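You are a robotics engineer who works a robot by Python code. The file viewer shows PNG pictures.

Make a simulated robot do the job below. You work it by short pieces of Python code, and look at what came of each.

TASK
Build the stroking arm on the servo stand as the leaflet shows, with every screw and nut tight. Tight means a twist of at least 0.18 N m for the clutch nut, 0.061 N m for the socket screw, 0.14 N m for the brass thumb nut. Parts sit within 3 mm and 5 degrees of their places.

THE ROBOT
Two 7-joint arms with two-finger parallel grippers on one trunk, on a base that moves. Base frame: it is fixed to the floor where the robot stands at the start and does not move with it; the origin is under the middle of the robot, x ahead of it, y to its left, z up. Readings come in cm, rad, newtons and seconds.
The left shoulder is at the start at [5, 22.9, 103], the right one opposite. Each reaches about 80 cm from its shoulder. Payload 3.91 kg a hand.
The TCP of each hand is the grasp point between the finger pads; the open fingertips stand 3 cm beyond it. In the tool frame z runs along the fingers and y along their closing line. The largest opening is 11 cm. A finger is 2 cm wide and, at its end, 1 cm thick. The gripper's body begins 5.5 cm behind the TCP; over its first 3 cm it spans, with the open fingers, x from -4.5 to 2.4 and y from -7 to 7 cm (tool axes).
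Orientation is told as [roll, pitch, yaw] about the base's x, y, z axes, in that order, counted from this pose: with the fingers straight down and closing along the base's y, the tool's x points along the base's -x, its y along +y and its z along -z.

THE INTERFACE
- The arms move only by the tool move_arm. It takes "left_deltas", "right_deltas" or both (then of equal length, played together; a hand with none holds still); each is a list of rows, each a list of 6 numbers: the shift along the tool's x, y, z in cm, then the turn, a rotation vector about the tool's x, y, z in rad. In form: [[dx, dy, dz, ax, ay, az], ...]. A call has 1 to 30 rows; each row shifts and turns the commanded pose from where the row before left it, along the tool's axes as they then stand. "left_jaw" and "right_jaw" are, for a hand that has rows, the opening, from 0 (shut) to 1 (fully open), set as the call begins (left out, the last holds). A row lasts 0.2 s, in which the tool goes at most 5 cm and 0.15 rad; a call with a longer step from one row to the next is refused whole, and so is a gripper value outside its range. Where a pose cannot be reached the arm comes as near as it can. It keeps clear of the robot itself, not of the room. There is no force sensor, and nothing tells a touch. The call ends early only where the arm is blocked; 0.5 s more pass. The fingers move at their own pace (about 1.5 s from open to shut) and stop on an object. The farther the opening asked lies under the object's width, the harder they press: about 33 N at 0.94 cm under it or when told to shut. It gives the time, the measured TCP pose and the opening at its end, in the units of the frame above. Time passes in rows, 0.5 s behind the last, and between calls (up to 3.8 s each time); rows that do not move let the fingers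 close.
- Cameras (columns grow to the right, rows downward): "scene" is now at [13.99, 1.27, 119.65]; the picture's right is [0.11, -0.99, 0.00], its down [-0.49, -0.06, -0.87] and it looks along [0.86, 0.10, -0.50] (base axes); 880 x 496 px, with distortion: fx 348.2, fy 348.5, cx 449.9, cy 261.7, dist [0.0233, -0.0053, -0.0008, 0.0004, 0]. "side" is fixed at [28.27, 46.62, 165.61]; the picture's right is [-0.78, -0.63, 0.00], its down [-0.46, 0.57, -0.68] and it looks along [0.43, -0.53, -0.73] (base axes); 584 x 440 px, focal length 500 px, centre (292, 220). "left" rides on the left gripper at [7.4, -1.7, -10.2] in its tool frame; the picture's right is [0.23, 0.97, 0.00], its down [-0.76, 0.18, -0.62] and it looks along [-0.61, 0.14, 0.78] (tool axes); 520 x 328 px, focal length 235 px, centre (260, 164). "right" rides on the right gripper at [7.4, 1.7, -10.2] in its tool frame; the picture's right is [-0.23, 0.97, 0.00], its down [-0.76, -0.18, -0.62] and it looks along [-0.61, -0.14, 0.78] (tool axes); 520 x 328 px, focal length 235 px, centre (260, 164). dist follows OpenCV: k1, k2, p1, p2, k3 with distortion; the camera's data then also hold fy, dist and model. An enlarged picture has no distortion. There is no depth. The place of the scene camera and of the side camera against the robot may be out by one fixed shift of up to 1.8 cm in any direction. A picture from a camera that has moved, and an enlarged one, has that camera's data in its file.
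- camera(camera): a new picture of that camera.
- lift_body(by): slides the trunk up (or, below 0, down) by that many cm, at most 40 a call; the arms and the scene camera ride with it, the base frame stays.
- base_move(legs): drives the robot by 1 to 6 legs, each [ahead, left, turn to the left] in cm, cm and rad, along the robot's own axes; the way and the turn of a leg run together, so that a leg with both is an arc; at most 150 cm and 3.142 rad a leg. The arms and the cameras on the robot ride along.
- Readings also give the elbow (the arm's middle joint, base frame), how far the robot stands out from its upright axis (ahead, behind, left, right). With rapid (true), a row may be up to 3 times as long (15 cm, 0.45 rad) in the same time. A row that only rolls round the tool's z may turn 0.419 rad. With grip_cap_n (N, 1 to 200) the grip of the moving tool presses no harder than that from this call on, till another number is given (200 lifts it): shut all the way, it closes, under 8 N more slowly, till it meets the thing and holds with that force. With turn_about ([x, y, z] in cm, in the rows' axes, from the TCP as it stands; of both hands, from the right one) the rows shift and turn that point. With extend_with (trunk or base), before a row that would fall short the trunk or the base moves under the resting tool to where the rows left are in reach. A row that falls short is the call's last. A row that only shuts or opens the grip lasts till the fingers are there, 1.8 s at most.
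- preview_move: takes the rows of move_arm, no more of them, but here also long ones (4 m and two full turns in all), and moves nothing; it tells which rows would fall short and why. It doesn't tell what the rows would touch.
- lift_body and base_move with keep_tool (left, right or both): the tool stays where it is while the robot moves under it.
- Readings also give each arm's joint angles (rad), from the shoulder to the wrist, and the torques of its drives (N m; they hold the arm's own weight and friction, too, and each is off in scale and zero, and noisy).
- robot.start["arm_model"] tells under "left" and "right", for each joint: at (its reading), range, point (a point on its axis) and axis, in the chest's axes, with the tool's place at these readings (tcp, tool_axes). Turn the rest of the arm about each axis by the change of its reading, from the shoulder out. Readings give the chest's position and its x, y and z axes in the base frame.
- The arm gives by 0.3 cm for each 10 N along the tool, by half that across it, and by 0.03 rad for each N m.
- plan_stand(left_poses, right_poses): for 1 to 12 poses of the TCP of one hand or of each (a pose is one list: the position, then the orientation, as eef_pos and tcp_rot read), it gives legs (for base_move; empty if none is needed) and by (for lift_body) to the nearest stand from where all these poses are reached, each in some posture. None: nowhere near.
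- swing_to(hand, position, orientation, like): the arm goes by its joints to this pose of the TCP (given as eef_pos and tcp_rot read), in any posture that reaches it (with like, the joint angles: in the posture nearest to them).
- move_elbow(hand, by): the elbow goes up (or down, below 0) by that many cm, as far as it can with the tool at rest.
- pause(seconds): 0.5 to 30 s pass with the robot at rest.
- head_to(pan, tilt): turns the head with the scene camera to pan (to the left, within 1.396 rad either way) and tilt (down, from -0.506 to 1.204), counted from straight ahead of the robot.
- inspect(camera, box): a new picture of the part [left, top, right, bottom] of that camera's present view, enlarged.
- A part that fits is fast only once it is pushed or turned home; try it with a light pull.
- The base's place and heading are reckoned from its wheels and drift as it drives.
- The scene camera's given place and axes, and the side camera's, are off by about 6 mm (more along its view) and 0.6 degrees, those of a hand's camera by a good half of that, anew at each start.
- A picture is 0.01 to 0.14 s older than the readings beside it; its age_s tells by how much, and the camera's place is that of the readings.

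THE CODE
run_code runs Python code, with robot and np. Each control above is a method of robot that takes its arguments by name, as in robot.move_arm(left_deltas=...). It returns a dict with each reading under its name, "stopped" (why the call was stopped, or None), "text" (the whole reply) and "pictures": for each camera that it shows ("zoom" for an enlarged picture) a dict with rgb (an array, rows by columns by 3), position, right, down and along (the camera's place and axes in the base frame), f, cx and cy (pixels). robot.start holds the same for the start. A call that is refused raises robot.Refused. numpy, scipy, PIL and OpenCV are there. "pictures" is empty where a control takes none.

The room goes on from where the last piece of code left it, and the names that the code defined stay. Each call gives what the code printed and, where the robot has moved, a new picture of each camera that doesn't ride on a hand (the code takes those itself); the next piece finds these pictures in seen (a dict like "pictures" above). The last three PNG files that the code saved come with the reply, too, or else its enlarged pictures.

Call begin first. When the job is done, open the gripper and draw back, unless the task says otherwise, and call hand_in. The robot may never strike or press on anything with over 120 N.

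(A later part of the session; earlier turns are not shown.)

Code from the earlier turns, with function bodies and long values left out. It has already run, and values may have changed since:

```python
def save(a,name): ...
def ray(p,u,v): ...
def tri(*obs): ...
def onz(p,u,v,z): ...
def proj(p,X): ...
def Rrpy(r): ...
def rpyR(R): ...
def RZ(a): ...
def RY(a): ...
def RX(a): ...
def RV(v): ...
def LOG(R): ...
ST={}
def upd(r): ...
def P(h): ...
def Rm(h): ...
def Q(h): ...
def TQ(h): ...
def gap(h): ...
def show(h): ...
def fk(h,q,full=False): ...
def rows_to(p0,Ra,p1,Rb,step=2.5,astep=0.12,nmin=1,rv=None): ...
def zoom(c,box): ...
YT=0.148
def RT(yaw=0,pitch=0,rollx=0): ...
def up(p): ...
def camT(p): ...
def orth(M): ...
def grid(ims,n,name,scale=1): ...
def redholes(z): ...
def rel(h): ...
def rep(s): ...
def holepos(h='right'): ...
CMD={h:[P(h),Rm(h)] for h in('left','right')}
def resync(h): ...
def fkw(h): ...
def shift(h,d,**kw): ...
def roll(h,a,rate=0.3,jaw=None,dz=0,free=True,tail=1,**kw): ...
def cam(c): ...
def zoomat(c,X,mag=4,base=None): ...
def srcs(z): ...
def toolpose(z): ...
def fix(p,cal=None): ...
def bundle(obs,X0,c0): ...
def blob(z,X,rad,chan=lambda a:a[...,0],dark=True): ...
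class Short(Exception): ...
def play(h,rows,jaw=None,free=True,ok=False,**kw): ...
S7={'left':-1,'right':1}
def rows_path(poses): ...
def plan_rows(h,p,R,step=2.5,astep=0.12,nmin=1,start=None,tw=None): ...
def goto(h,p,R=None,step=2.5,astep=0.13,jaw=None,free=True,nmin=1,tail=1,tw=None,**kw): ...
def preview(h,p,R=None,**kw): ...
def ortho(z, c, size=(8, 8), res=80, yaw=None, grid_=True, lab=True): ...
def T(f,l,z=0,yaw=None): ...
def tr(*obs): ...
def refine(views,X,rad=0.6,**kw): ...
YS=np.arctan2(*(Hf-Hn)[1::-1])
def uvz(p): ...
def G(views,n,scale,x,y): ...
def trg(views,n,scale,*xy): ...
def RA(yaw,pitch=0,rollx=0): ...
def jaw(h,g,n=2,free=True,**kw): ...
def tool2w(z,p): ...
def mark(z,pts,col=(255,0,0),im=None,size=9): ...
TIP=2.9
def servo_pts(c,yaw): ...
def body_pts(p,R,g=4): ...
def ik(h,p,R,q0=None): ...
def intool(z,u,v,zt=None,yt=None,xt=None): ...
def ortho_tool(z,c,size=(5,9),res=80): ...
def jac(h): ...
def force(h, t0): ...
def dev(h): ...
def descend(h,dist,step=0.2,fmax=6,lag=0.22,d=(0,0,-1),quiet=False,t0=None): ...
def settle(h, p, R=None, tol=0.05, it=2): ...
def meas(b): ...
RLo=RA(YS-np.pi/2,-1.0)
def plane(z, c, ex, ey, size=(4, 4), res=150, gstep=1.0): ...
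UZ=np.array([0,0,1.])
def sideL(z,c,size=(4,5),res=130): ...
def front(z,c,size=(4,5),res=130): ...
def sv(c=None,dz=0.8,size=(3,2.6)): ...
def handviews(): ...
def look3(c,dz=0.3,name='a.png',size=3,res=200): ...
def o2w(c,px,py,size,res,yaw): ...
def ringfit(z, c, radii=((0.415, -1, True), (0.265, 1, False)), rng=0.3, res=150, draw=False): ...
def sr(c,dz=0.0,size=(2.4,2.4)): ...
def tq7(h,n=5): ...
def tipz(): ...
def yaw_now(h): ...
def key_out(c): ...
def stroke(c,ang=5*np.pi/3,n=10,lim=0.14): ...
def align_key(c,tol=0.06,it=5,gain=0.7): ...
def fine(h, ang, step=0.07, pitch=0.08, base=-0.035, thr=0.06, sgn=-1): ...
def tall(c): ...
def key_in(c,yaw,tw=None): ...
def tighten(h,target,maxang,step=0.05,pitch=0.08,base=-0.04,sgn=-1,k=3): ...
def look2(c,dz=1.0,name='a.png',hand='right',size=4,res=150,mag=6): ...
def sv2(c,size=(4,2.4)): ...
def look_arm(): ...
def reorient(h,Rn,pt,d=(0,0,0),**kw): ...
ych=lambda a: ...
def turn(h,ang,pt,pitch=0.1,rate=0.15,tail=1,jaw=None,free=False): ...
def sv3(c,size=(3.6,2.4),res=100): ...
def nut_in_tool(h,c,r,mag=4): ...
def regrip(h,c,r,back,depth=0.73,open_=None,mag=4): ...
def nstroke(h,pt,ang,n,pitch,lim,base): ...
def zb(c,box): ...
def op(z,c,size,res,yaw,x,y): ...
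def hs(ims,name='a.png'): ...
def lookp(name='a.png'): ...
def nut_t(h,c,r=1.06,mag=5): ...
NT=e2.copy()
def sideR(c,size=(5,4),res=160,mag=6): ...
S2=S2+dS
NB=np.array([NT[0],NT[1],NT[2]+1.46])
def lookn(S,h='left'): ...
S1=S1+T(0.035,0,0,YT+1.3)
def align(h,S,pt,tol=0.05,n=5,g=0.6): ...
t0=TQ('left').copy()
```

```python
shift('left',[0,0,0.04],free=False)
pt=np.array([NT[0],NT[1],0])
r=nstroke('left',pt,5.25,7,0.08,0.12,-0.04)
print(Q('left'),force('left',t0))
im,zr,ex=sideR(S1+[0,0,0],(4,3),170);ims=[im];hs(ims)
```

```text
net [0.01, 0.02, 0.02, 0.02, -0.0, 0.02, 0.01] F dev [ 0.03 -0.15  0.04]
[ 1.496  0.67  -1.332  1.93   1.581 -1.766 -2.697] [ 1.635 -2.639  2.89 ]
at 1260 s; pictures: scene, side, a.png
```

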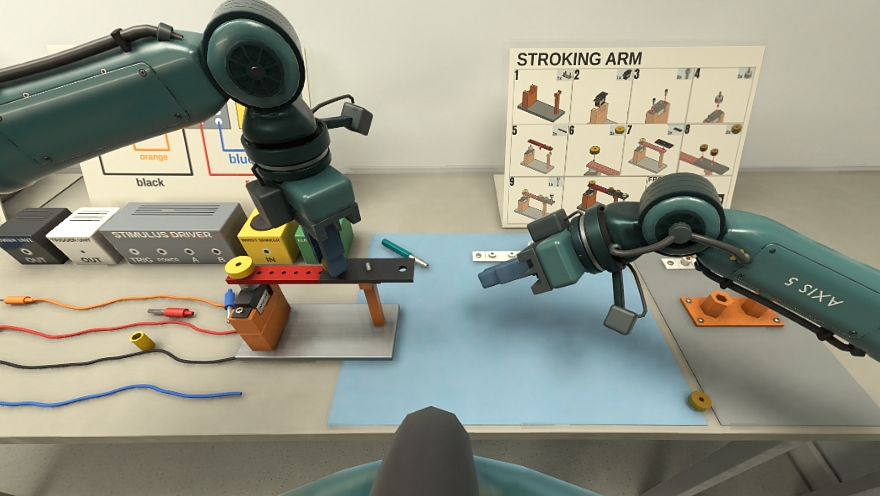

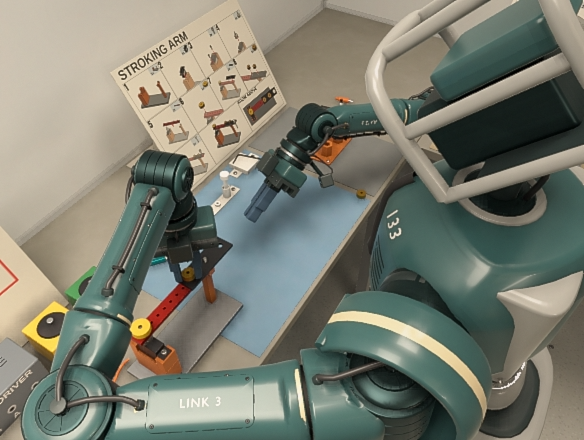

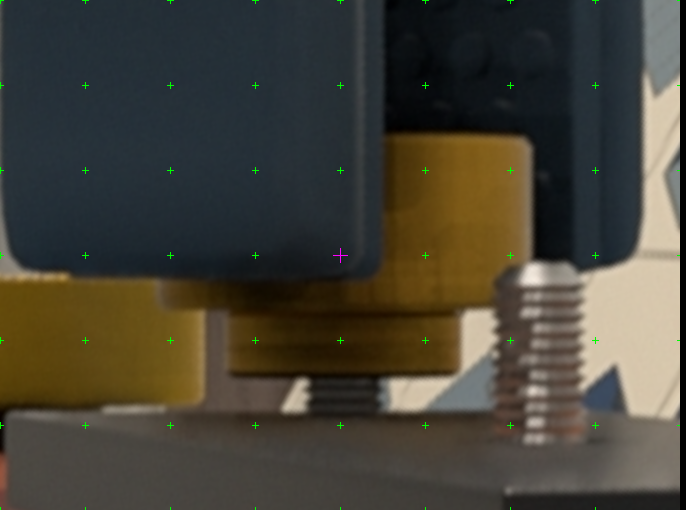

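```python
def regrip2(h,c,back,depth=0.78,r=1.06,op_=2.9):
    jaw(h,op_,free=False)
    R=CMD[h][1];goto(h,c+[0,0,TIP-depth],R,free=True,step=0.3)
    roll(h,-back,rate=0.38,tail=2)
    for i in range(4):
        e,X,sc_,im=nut_t(h,c,r)
        if np.linalg.norm(e[:2])<0.06 or i==3: break
        shift(h,0.65*CMD[h][1]@np.r_[e[:2],0],free=False,tail=2)
    jaw(h,0,free=False)
    e2,X2,sc2,im=nut_t(h,c,r);print('  regrip',i,np.round(e,2),np.round(e2,2),'score %.1f %.1f'%(sc_,sc2),'gap',gap(h),'q7 %.2f'%Q(h)[6],'X',np.round(X,2))
    return np.array([e2[0],e[1],0]),X,im
t,R=fix(cam('left'))['tool'];Nb=t+R@NT;Nb[2]=S1[2]+0.72;print(Nb-S1)
ims=[ims[-1]]
for k in range(2):
    pt,X,im=regrip2('left',Nb,5.25);Nb[:2]=X[:2]
    r=nstroke('left',pt,5.25,7,0.08,0.1,-0.04);Nb[2]-=0.067
    ims.append(sideR(S1,(4,3),170)[0])
    if r: break
print(Q('left'));hs(ims)
```

```text
[ 0.027 -0.064  0.72 ]
  regrip 3 [0.02 0.07 2.1 ] [ 0.03 -0.01  2.1 ] score 6.7 6.5 gap 2.04 q7 2.55 X [72.54 19.17 99.32]
  net [-0.0, -0.0, 0.01, 0.02, -0.0, -0.0, -0.07] F dev [ 0.08 -0.11 -0.06]
  regrip 0 [-0.   -0.04  2.11] [ 0.01 -0.02  2.12] score 6.7 6.5 gap 2.05 q7 2.56 X [72.6  19.18 99.25]
  net [-0.02, 0.01, 0.04, 0.01, -0.04, 0.01, 0.01] F dev [0.02 0.06 0.01]
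[ 1.457  0.665 -1.337  1.929  1.543 -1.759 -2.697]
at 1293 s; pictures: scene, side, a.png
```

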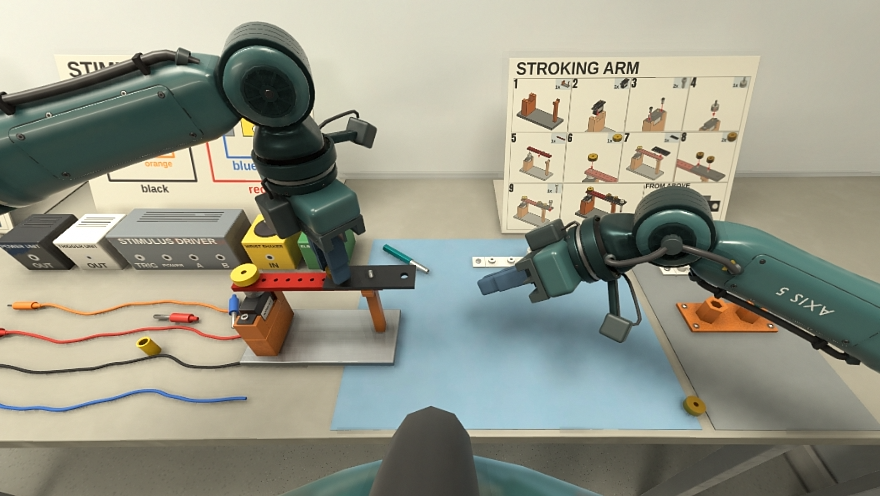

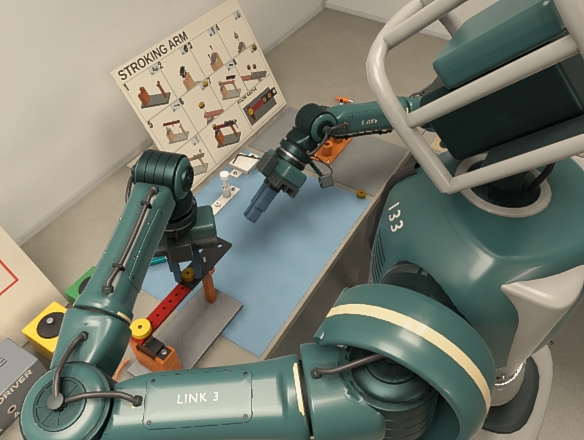

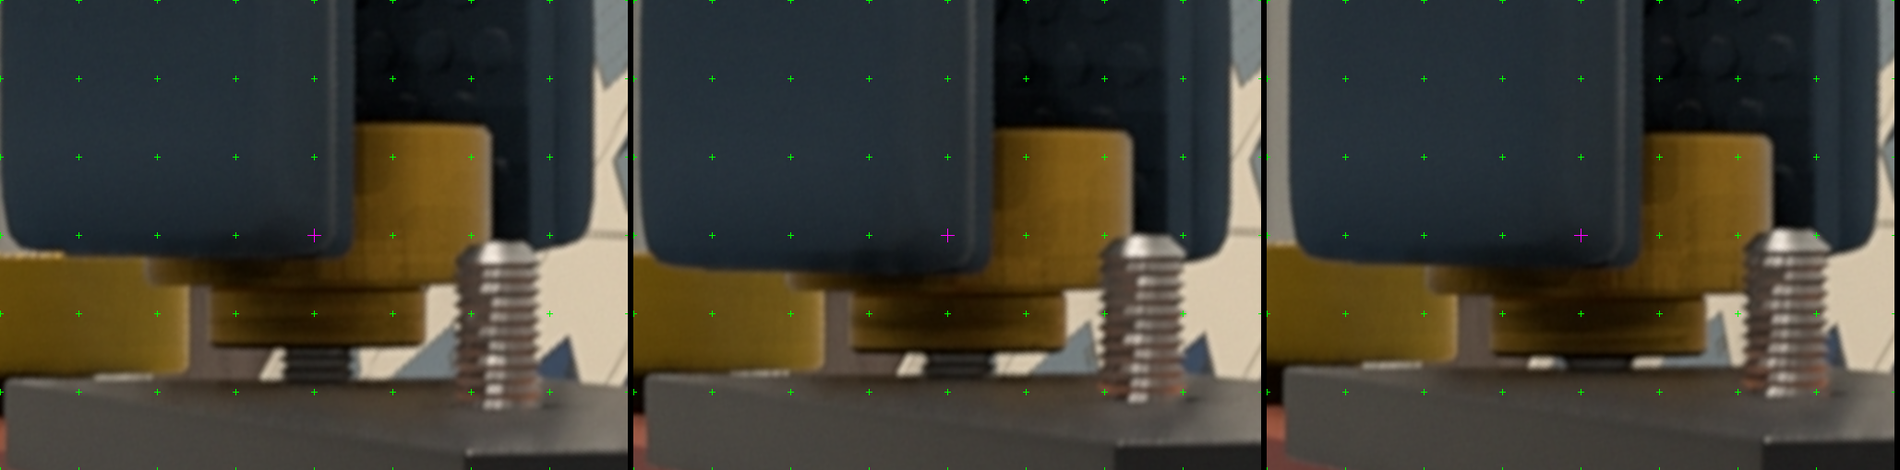

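```python
ims=[]
pt,X,im=regrip2('left',Nb,5.25);Nb[:2]=X[:2]
r=nstroke('left',pt,5.25,10,0.08,0.1,-0.04);Nb[2]-=0.067
ims.append(sideR(S1,(4,3),170)[0])
def tsteps(h,pt,n,step,pitch,target,base,k=3):
    out=[];sg=S7[h]
    for i in range(n):
        turn(h,step,pt,pitch);out.append(round(float(sg*(TQ(h)[6]-base)),2))
        if len(out)>=k and np.mean(out[-k:])>=target or out[-1]>target*1.4+0.03: break
    print('  net',out,'q7 %.2f'%Q(h)[6],np.round(dev(h),2));return out
if not r:
    pt,X,im=regrip2('left',Nb,5.25);Nb[:2]=X[:2]
    tsteps('left',pt,24,0.2,0.08,0.1,-0.04)
    ims.append(sideR(S1,(4,3),170)[0])
print(Q('left'),ST['chest position']);hs(ims)
```

```text
regrip 2 [ 0.04 -0.04  2.21] [-0.07  0.01  2.25] score 6.7 6.5 gap 2.03 q7 2.56 X [72.57 19.16 99.18]
  net [0.02, 0.03, 0.01, 0.03, -0.0, -0.0, 0.03, -0.08, 0.03, 0.02] F dev [ 0.03 -0.06  0.06]
  regrip 1 [-0.06  0.    2.24] [-0.01  0.01  2.28] score 6.7 6.5 gap 2.04 q7 2.56 X [72.65 19.22 99.12]
  net [0.04, 0.02, -0.0, 0.03, -0.0, -0.08, 0.03, 0.02, 0.02, 0.02, 0.02, 0.01, 0.02, 0.04, 0.05, 0.06, 0.07, 0.07, 0.06, 0.13, 0.13] q7 -1.64 [ 0.07 -0.07  0.23]
[ 1.499  0.667 -1.34   1.925  1.581 -1.765 -1.635] [33.47, -0.15, 116.06]
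at 1335 s; pictures: scene, side, a.png
```

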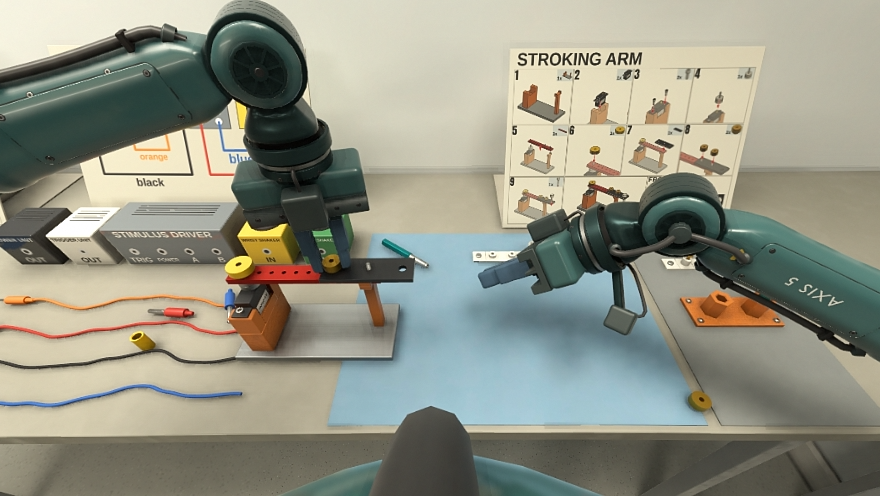

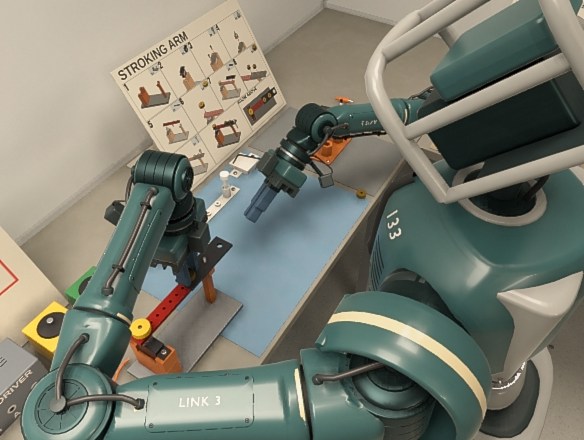

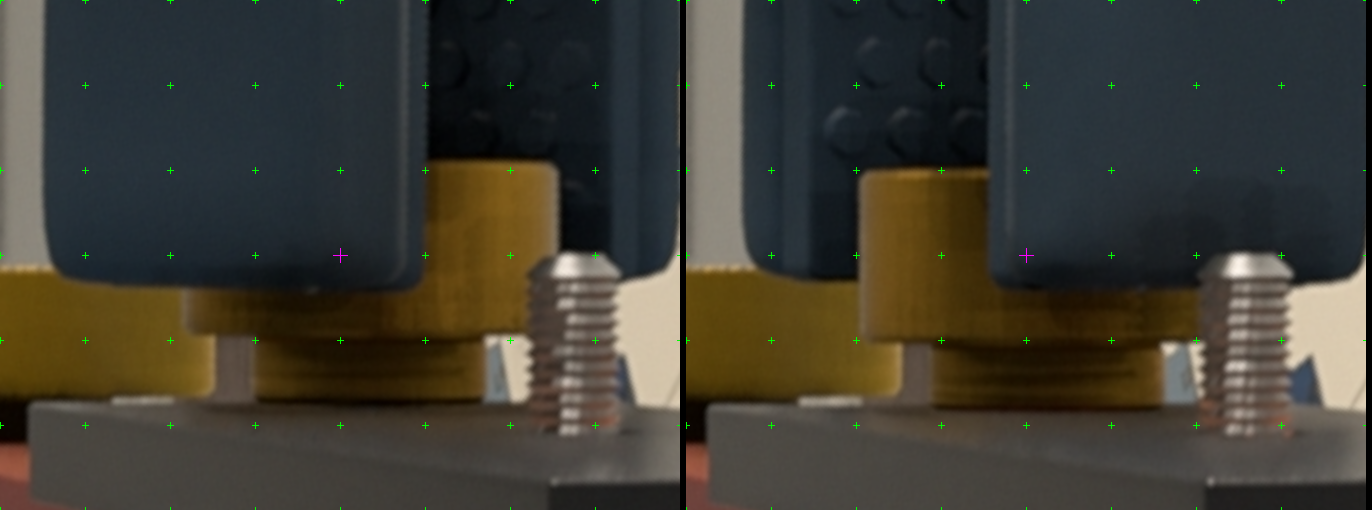

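```python
Nb[2]=S1[2]+0.50
pt,X,im=regrip2('left',Nb,3.0);Nb[:2]=X[:2]
tsteps('left',pt,20,0.08,0.08,0.22,-0.04,k=4)
hs([sideR(S1,(4,3),170)[0]])
```

```text
regrip 1 [-0.02  0.03  2.33] [ 0.   -0.01  2.31] score 6.6 6.4 gap 2.05 q7 1.36 X [72.63 19.17 99.1 ]
  net [0.13, 0.15, 0.15, 0.16, 0.16, 0.17, 0.17, 0.17, 0.17, 0.2, 0.18, 0.2, 0.14, 0.22, 0.21, 0.22, 0.23] q7 0.01 [ 0.03 -0.09  0.25]
at 1349 s; pictures: scene, side, a.png
```

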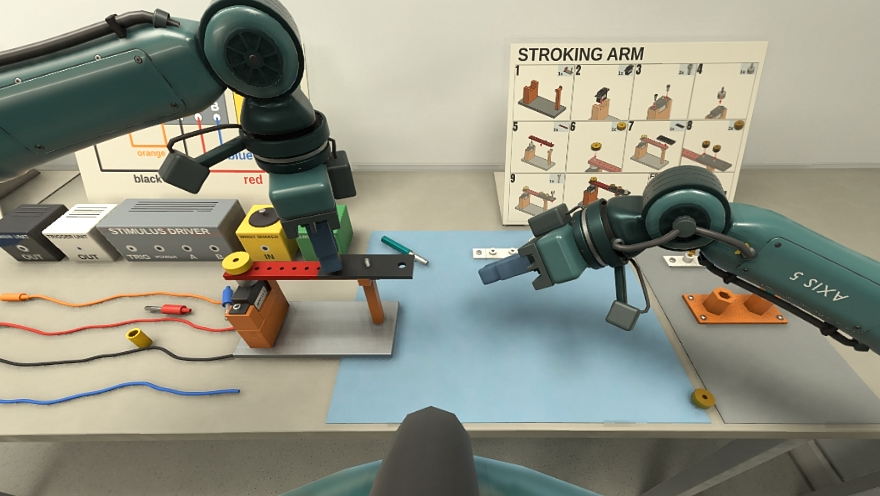

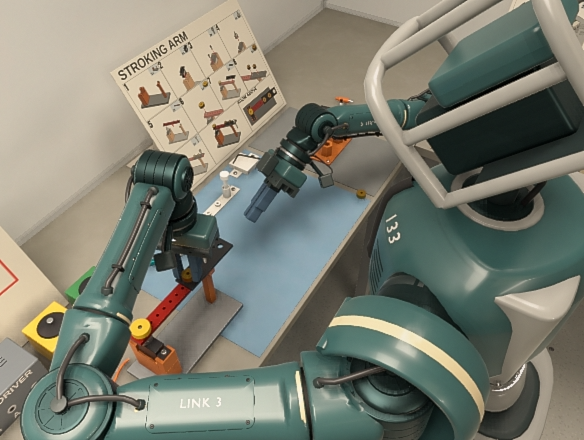

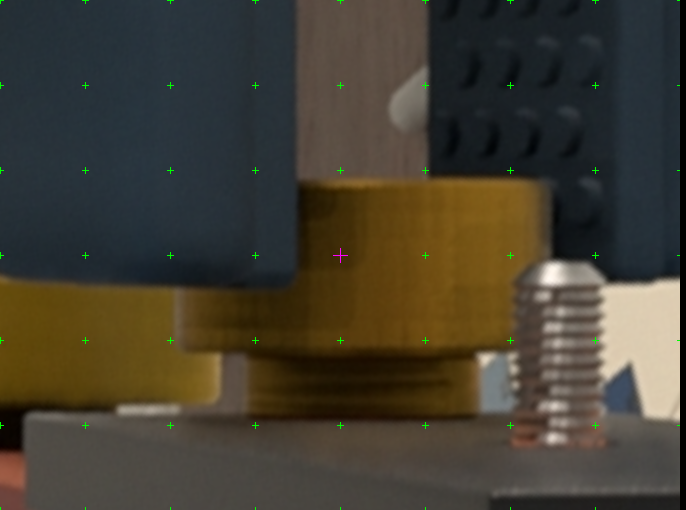

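```python
tsteps('left',pt,3,0.07,0.08,0.26,-0.04,k=3)
jaw('left',2.9,free=False)
o=tsteps('left',pt,8,0.07,0,0.2,-0.04);print(np.mean(o))
shift('left',[0,0,4],free=True,step=1)
print(uvz(P('left')),Q('left'))
```

```text
net [0.24, 0.28, 0.28] q7 -0.20 [ 0.05 -0.09  0.23]
  net [-0.02, -0.01, 0.01, 0.01, -0.02, -0.06, -0.0, -0.0] q7 -0.77 [ 0.12 -0.03  0.23]
-0.01125
[ 74.762   8.306 105.27 ] [ 1.635  0.654 -1.356  1.885  1.703 -1.798 -0.77 ]
at 1357 s; pictures: scene, side
```

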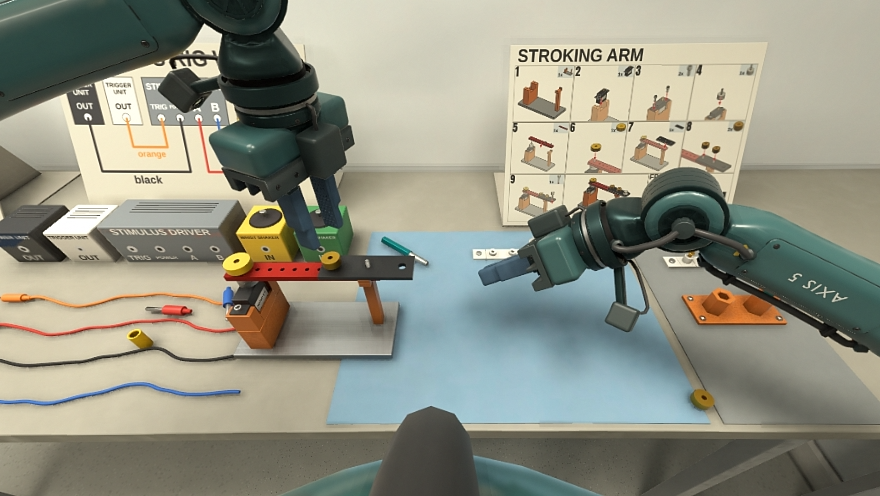

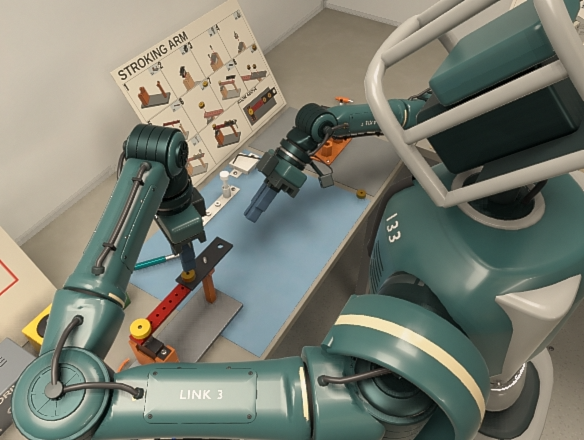

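```python
yo=0.42
RLo2=RZ(yo)@RLo
mcl=np.array([7.4,-1.7,-10.2])
camp=S2+T(0,37,0.0,YS+yo);PLo2=camp-RLo2@mcl;print(uvz(PLo2),uvz(camp))
print(preview('left',PLo2+[0,0,7],RLo2));print(ik('left',PLo2,RLo2))
shift('right',[0,0,8],free=True)
print(preview('right',T(67,-30,104),RT(0,0)))
```

```text
[66.393 27.128 99.321] [59.861 38.014 98.605]
every row is in reach
(array([ 1.69 ,  1.862, -1.868,  2.128,  2.398, -0.928, -1.288]), np.float64(0.00025697709828752154))
every row is in reach
at 1359 s; pictures: scene, side
```

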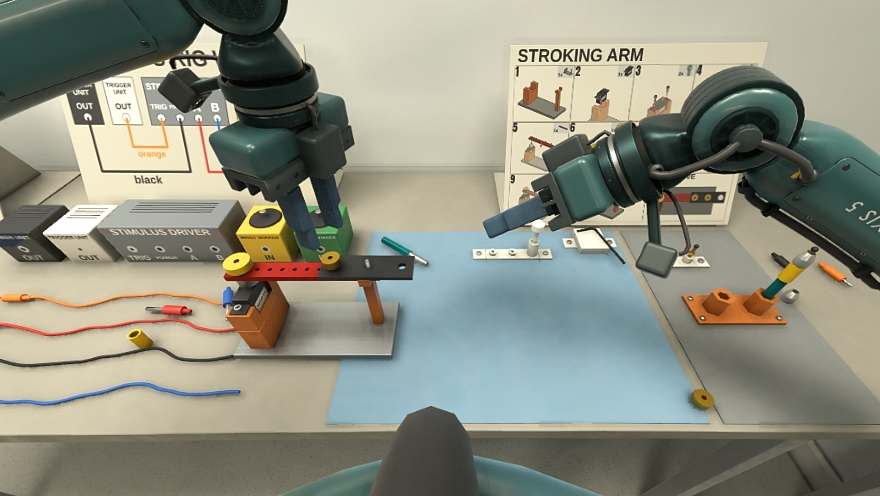

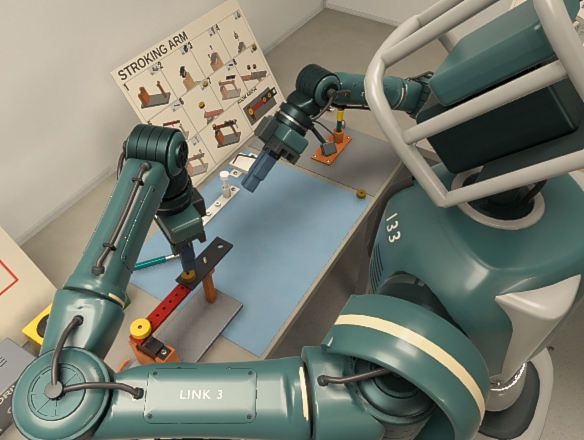

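```python
goto('left',PLo2+[0,0,7],RLo2,free=True,jaw=1)
goto('left',PLo2,RLo2,free=True,step=1.5,tail=2);print(Q('left'),uvz(np.array(ST['left_elbow'])))
goto('right',T(67,-30,104),RT(0,0),free=True,jaw=8/11);print(Q('right'),uvz(np.array(ST['right_elbow'])))
n2=T(63.5,-36,86.6)
V=[]
for du,dv in [(1,6),(1,-3)]:
    goto('right',[*(n2+T(du,dv,0))[:2],100] ,RT(0,0),free=True,step=2,tail=3)
    V.append(zoomat('right',n2,4));print(Q('right'),uvz(np.array(ST['right_elbow'])))
hs([ortho(z,n2,(6,6),120,YT) for z in V])
```

```text
[ 1.299  1.85  -1.539  2.138  2.525 -0.853 -1.379] [ 31.634  48.404 116.61 ]
[ 1.395  1.11  -1.061  2.241 -1.41   1.892 -1.998] [ 53.395 -54.924 113.29 ]
[ 1.29   1.194 -1.093  2.368 -1.489  1.792 -1.979] [ 50.994 -55.971 112.04 ]
[ 1.223  1.497 -1.054  2.29  -1.477  1.712 -2.346] [ 42.3   -58.538 114.63 ]
at 1369 s; pictures: scene, side, a.png
```

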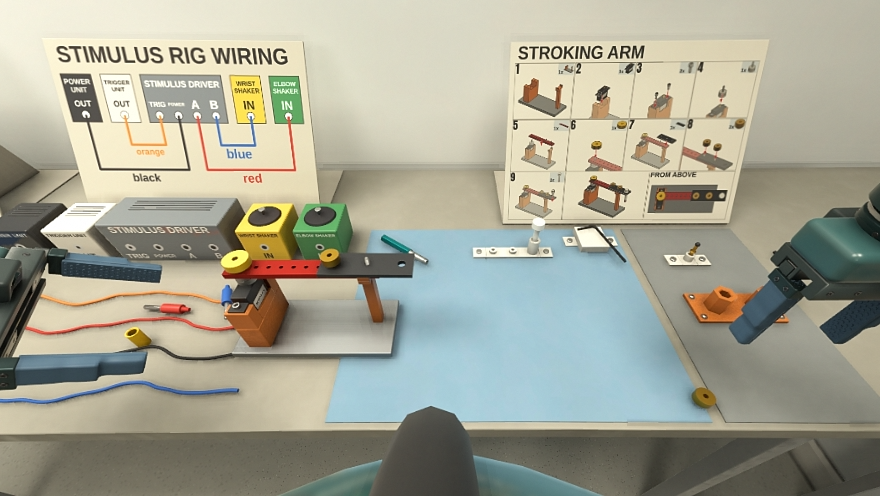

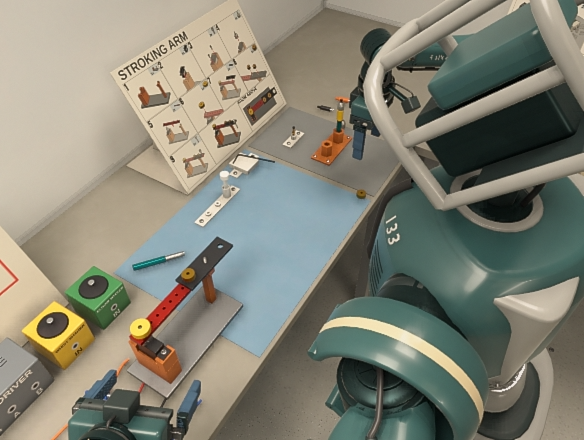

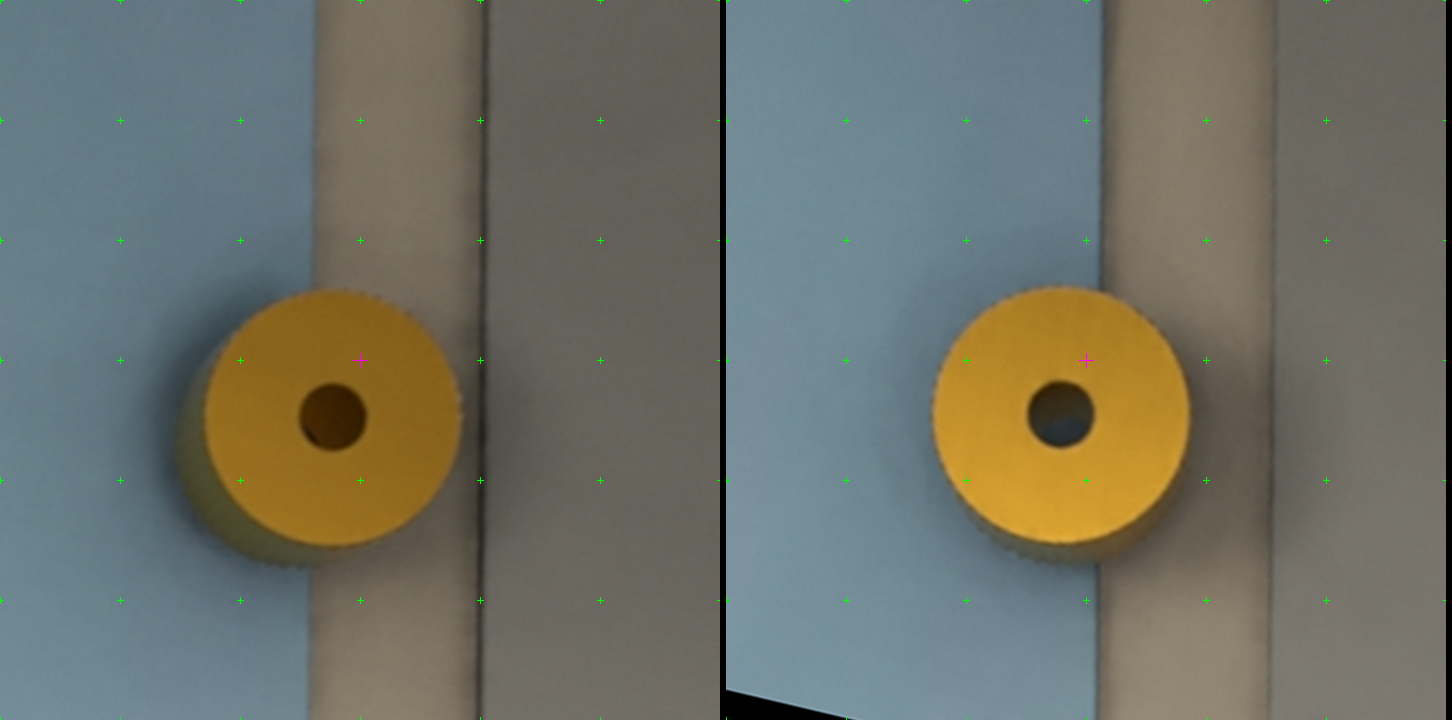

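```python
a=(n2,(6,6),120,YT)
N2,e=tr(op(V[0],*a,332.5,417),op(V[1],*a,1061-726,414));print(N2,uvz(N2),e)
Rn=RT(0,0)
goto('right',N2+[0,0,8],Rn,free=True,step=2,jaw=3.1/11)
goto('right',N2+[0,0,4.2],Rn,free=False,step=0.8,tail=2)
e,X,sc_,im=nut_t('right',N2);print(e,X,sc_)
ok=descend('right',4.2-(TIP-0.72),0.3,fmax=3,lag=0.25,quiet=True);print(ok,dev('right'),Q('right'))
e,X,sc_,im=nut_t('right',N2);print(e,X,sc_)
hs([im,ortho_tool(zoomat('right',N2,3),e,(6,5),100)])
```

```text
[ 67.636 -26.105  86.545] [ 63.047 -35.793  86.545] [0.012, 0.012]
[ 0.054 -0.024  4.203] [ 67.719 -26.113  86.545] 5.389207658187317
True [ 0.214  0.007 -0.071] [ 0.97   1.429 -1.236  2.347 -1.812  1.442 -2.218]
[0.17  0.038 2.116] [ 67.644 -26.08   86.545] 4.917313948612736
at 1375 s; pictures: scene, side, a.png
```

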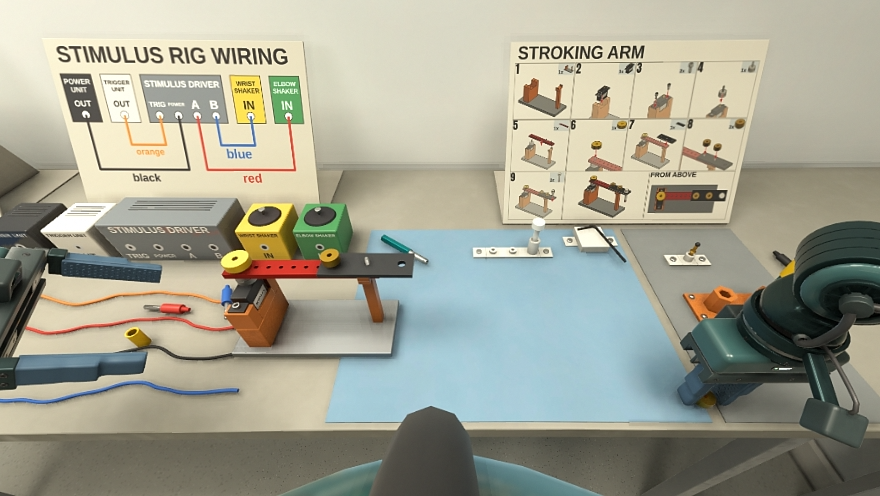

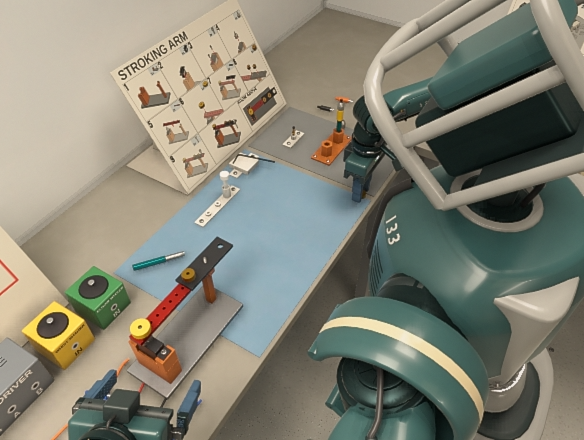

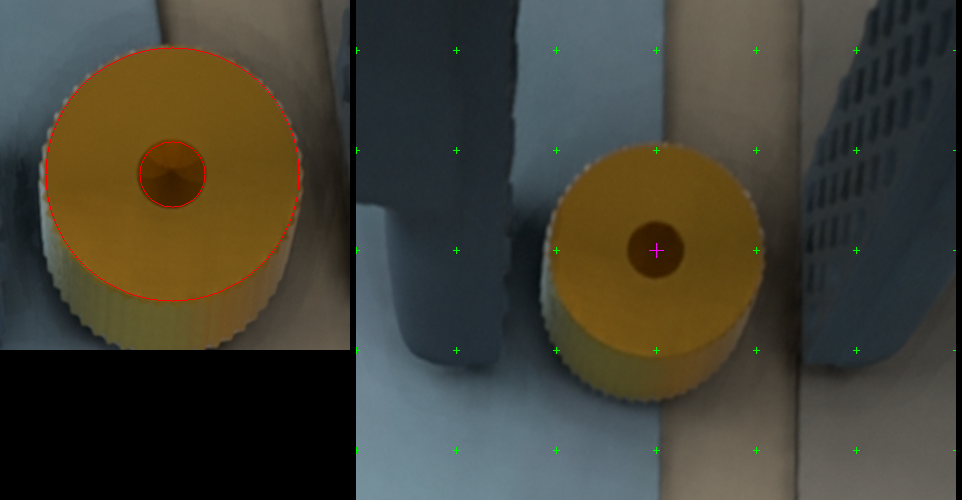

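```python
for i in range(3):
    shift('right',0.7*CMD['right'][1]@np.r_[e[:2],0],free=False,tail=2)
    e,X,sc_,im=nut_t('right',N2);print(e)
    if np.linalg.norm(e[:2])<0.06: break
print(jaw('right',0,free=False))
e,X,sc_,im=nut_t('right',N2);print(e,sc_)
shift('right',[0,0,5],free=False,step=0.8)
goto('right',T(66,-28,104.5),Rn,free=True,step=2)
t,R=fix(cam('right'))['tool'];e2,X,sc_,im2=nut_t('right',t+R@e);print(e2,sc_,gap('right'))
NT=e2.copy();NB=np.array([NT[0],NT[1],NT[2]+1.44])
Rs=RT(1.0,0)
print(ik('right',S2+[0,0,6],Rs),preview('right',S2+[0,0,6.4],Rs))
hs([im,im2])
```

```text
[ 0.002 -0.066  2.149]
[0.002 0.034 2.143]
2.05
[-0.001 -0.038  2.143] 5.036877312688111
[-0.01  -0.031  2.143] 6.1122869573089575 2.05
(array([ 1.629, -0.034, -1.36 ,  1.406, -1.547,  1.786, -2.689]), np.float64(0.00029670602043022515)) every row is in reach
at 1381 s; pictures: scene, side, a.png
```

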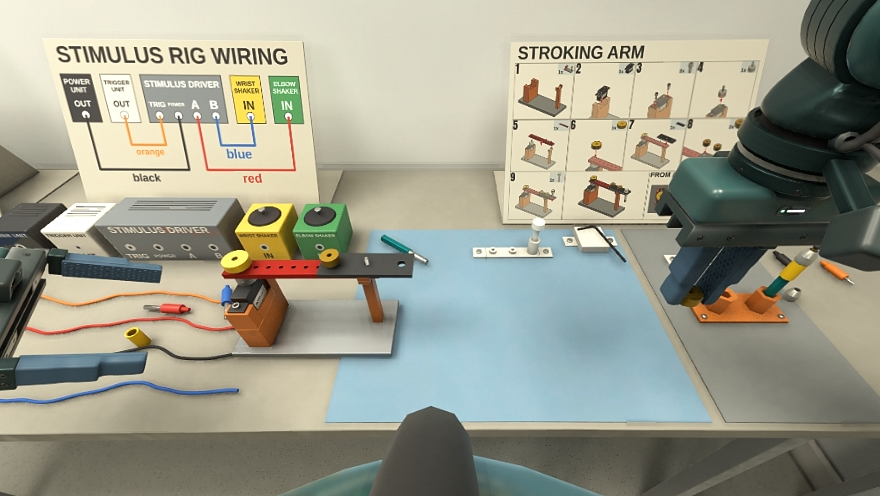

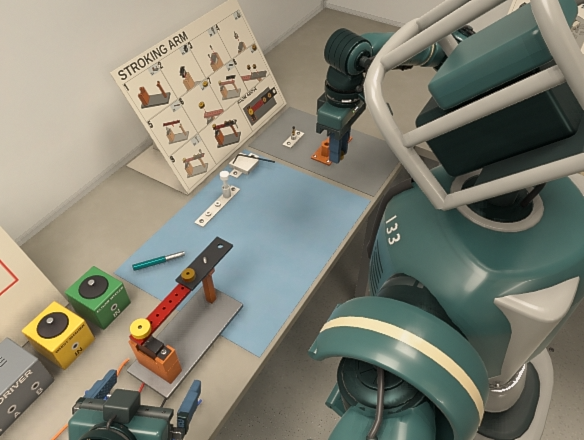

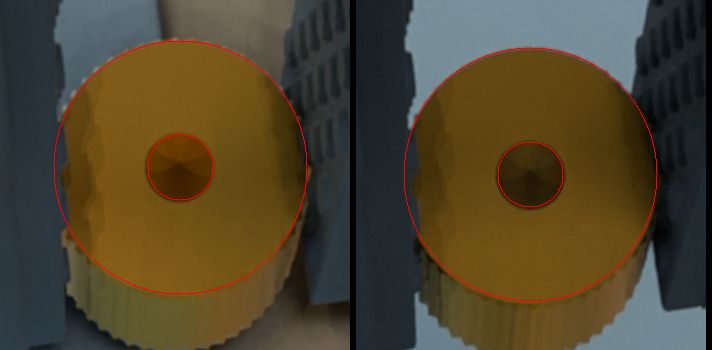

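```python
Rs=RT(0.93,0)
goto('right',S2+[0,0,6.4],Rs,free=True,step=2,tail=1)
goto('right',S2+[0,0,2.2]-Rs@NB,Rs,free=False,step=0.6,tail=3);print(Q('right'))
def sideC(camh,c,size=(5,4),res=160,mag=6):
    z=zoomat(camh,c,mag);d=c-fix(z)['position'];d[2]=0;d/=np.linalg.norm(d);ex=np.cross(d,UZ)
    return plane(z,c,ex,UZ,size,res,0.5),z,ex
def lookn(S,h='right',o='left',dz=0.5):
    im,zr,ex=sideC(o,S+[0,0,dz],(4,4),170);zl=zoomat(h,S,5);t,R=fix(zl)['tool']
    print('nut bottom - stud (tool fwd,left,up)',np.round(RZ(-np.arctan2(-R[1,0],-R[0,0]))@(t+R@NB-S),3),'along ex',round((t+R@NB-S)@ex,3),'axis',np.round(R[:2,2],3),'ex',ex)
    hs([im,ortho(zl,S,(4,4),170,np.arctan2(-R[1,0],-R[0,0]))]);return zl,zr,ex
zl,zr,ex=lookn(S2,dz=1.0)
```

```text
[ 1.669 -0.031 -1.424  1.393 -1.496  1.73  -2.63 ]
nut bottom - stud (tool fwd,left,up) [ 0.117 -0.074  2.117] along ex -0.138 axis [-0.003 -0.001] ex [-0.851 -0.525  0.   ]
at 1386 s; pictures: scene, side, a.png
```

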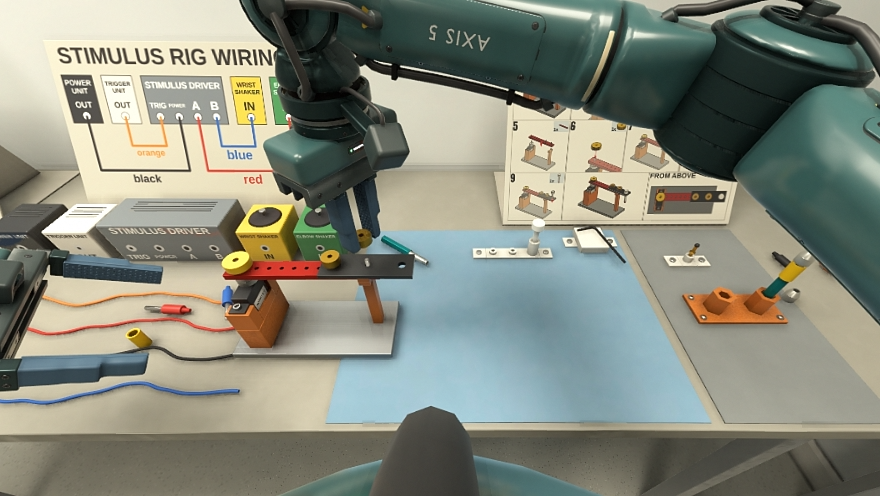

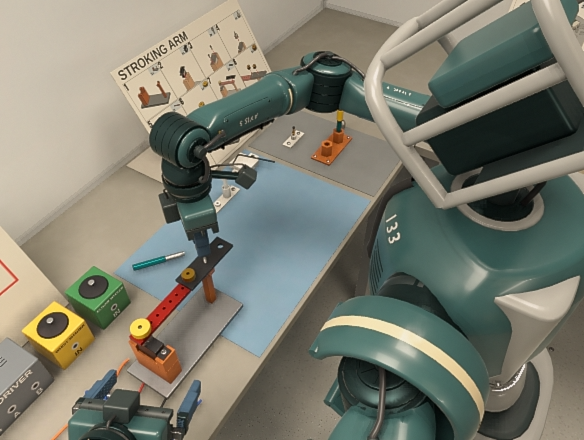

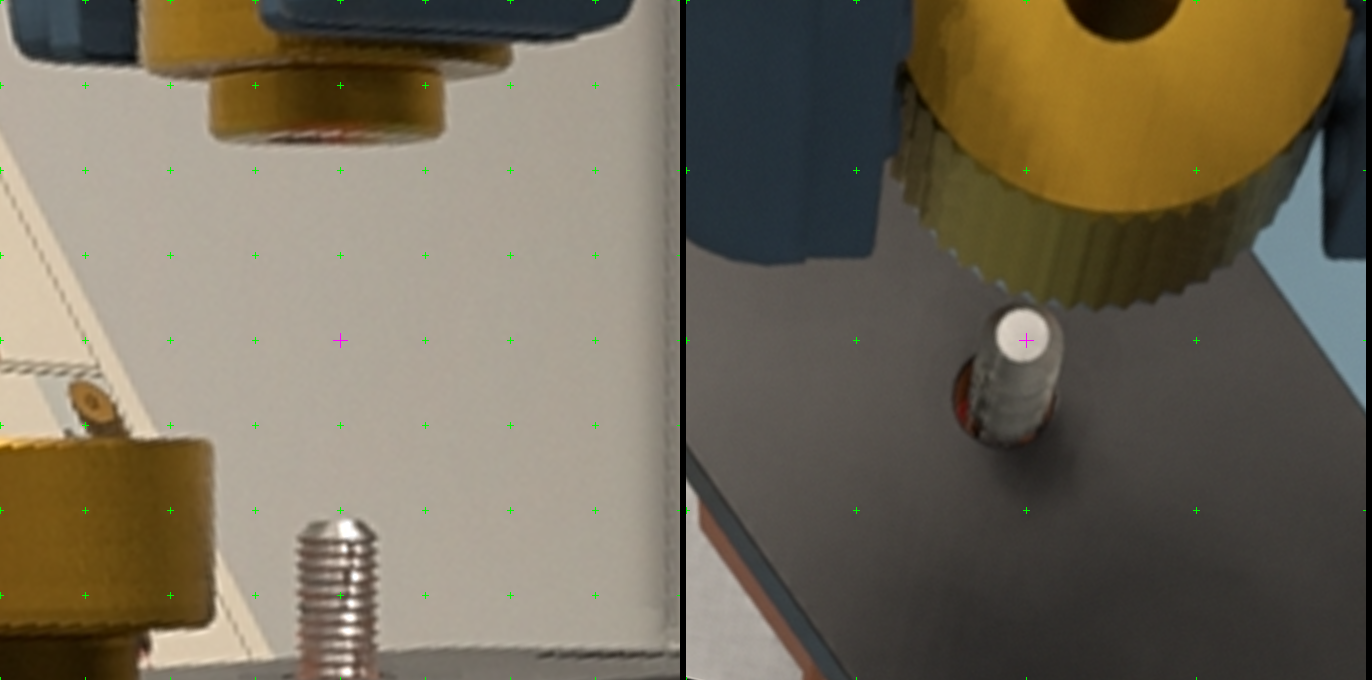

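```python
S2=S2+T(0.05,0.02,-0.04,YT+0.93)
shift('right',[0,0,-1.85],free=False,step=0.5,tail=3)
align('right',S2,NB)
zl,zr,ex=lookn(S2)
```

```text
err [0.182 0.051]
  err [0.044 0.036]
  err [ 0.047 -0.032]
  err [ 0.043 -0.031]
  err [-0.088  0.044]
nut bottom - stud (tool fwd,left,up) [-0.07   0.01   0.241] along ex 0.066 axis [-0.002 -0.001] ex [-0.851 -0.526  0.   ]
at 1391 s; pictures: scene, side, a.png
```

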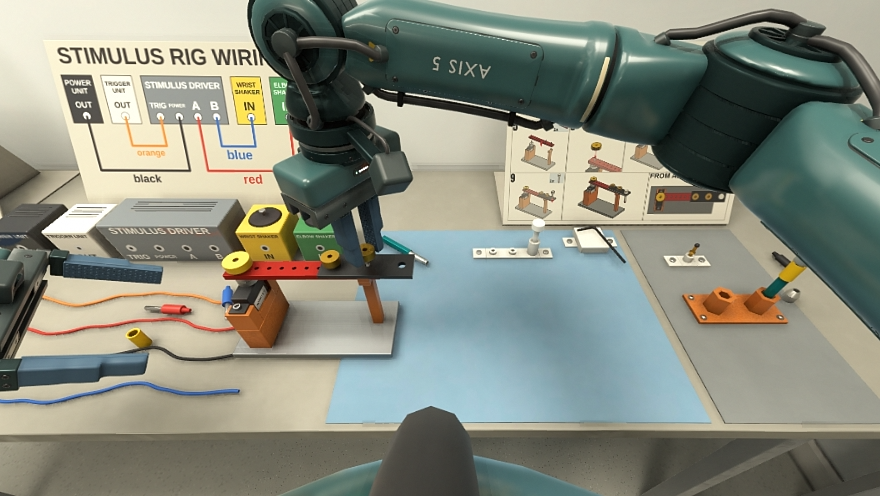

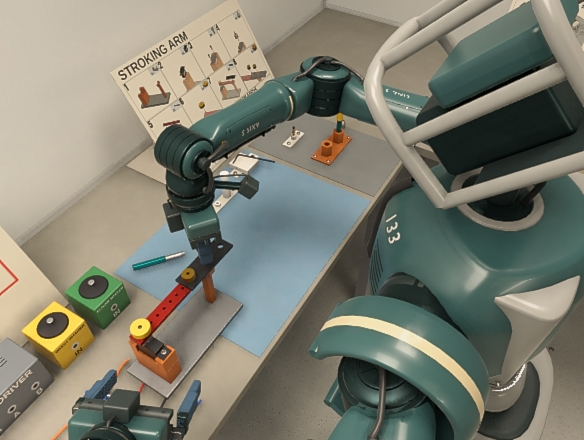

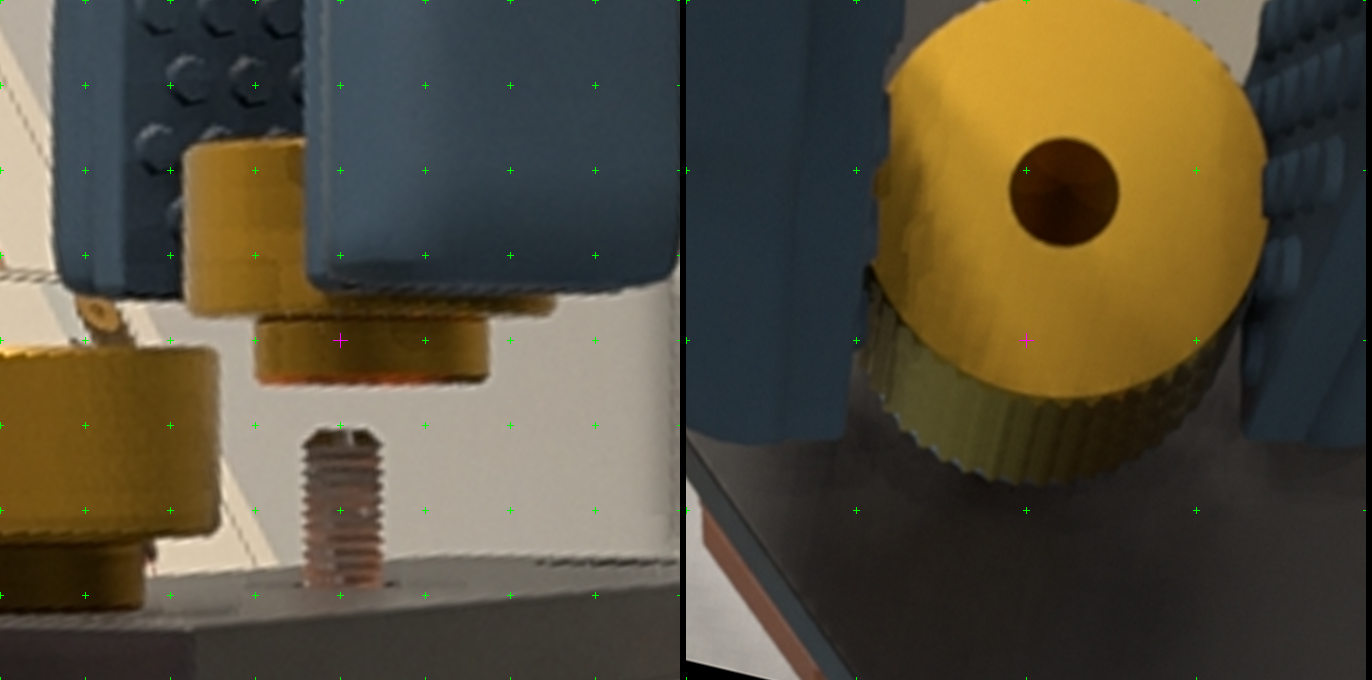

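```python
shift('right',-0.16*ex,free=False,tail=3)
zl,zr,ex=lookn(S2)
```

```text
nut bottom - stud (tool fwd,left,up) [ 0.118 -0.089  0.259] along ex -0.146 axis [-0.003 -0.001] ex [-0.851 -0.526  0.   ]
at 1392 s; pictures: scene, side, a.png
```

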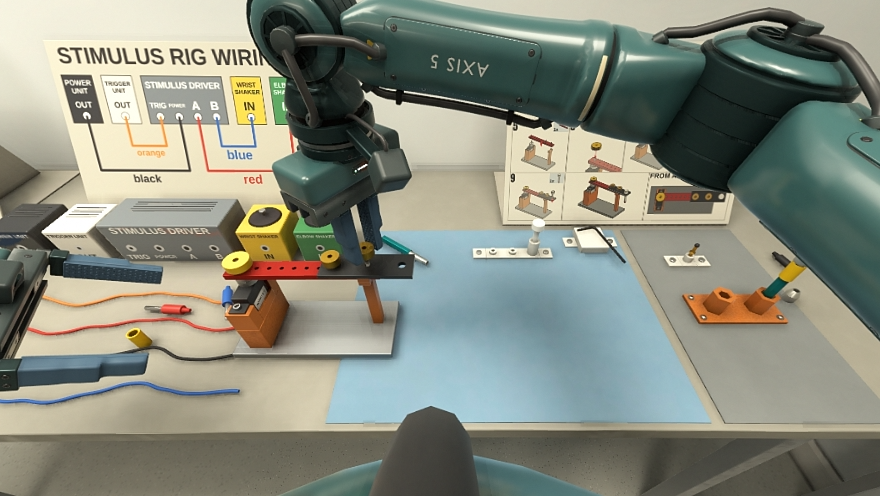

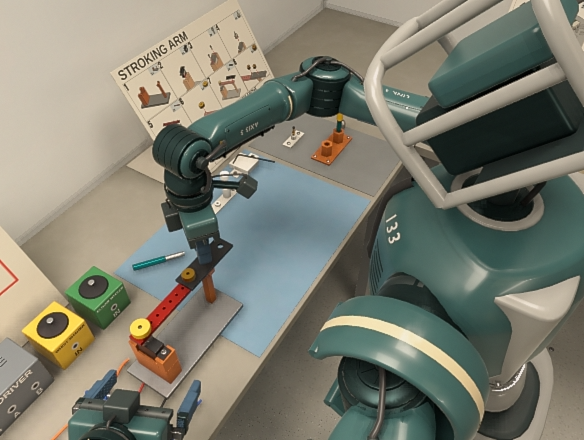

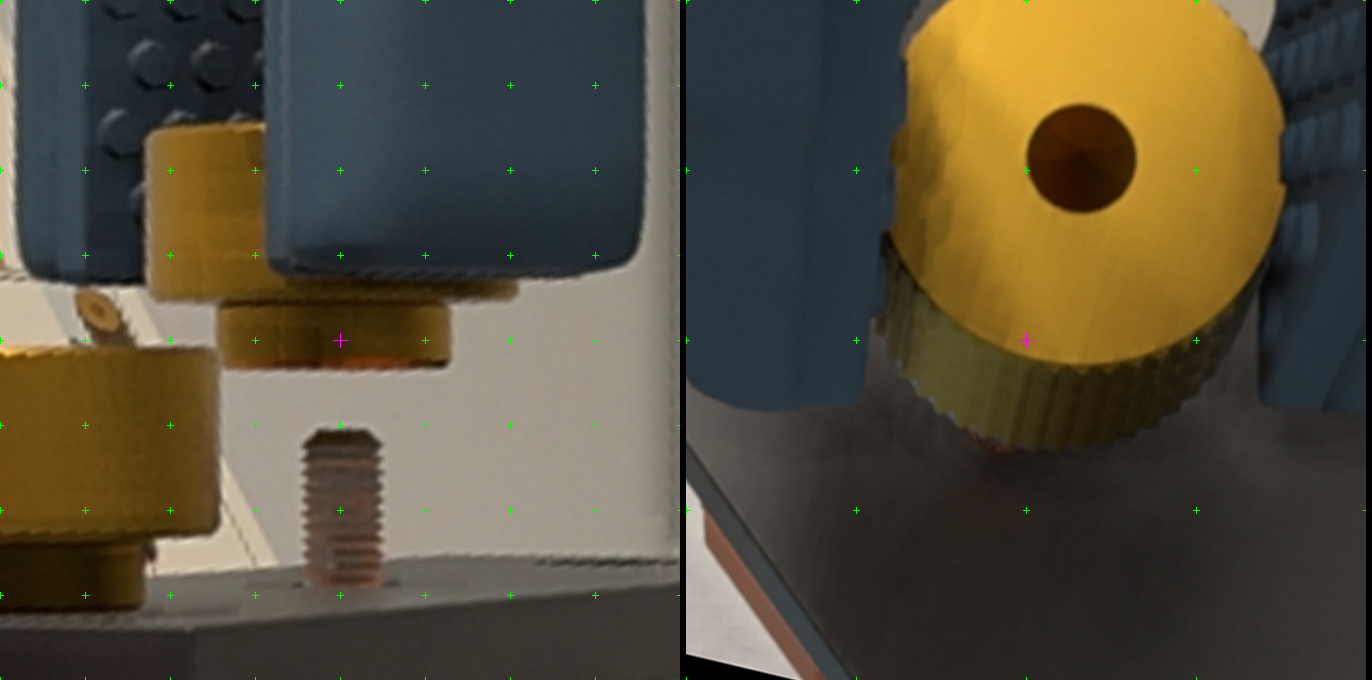

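```python
shift('right',0.04*ex+[0,0,-0.1],free=False,tail=2)
t0=TQ('right').copy()
ok=descend('right',1.2,0.1,fmax=3.2,lag=0.24,t0=t0)
zl,zr,ex=lookn(S2)
```

```text
0 cmd z 102.34 dev [-0.14  0.05  0.02] F [-0.3 -0.5  0.2]
1 cmd z 102.24 dev [-0.1  -0.04  0.1 ] F [-0.3  0.1  1.2]
2 cmd z 102.14 dev [-0.11 -0.03 -0.05] F [-0.4 -0.4  1.3]
3 cmd z 102.04 dev [-0.08 -0.02 -0.02] F [-0.   0.3  1.4]
4 cmd z 101.94 dev [-0.11  0.01  0.08] F [-0.6 -0.2  2.9]
5 cmd z 101.84 dev [-0.08 -0.05 -0.  ] F [-0.1 -0.4  0.7]
6 cmd z 101.74 dev [-0.13 -0.    0.09] F [-0.2  0.2 -0.1]
7 cmd z 101.64 dev [-0.08 -0.02  0.06] F [-0.1  2.7  0.6]
8 cmd z 101.54 dev [-0.04 -0.01  0.09] F [-0.2  4.2 -0.1]
9 cmd z 101.44 dev [-0.04 -0.02  0.2 ] F [-0.3  2.9  4.3]
nut bottom - stud (tool fwd,left,up) [ 0.06  -0.104 -0.687] along ex -0.104 axis [-0.001  0.001] ex [-0.851 -0.526  0.   ]
at 1398 s; pictures: scene, side, a.png
```

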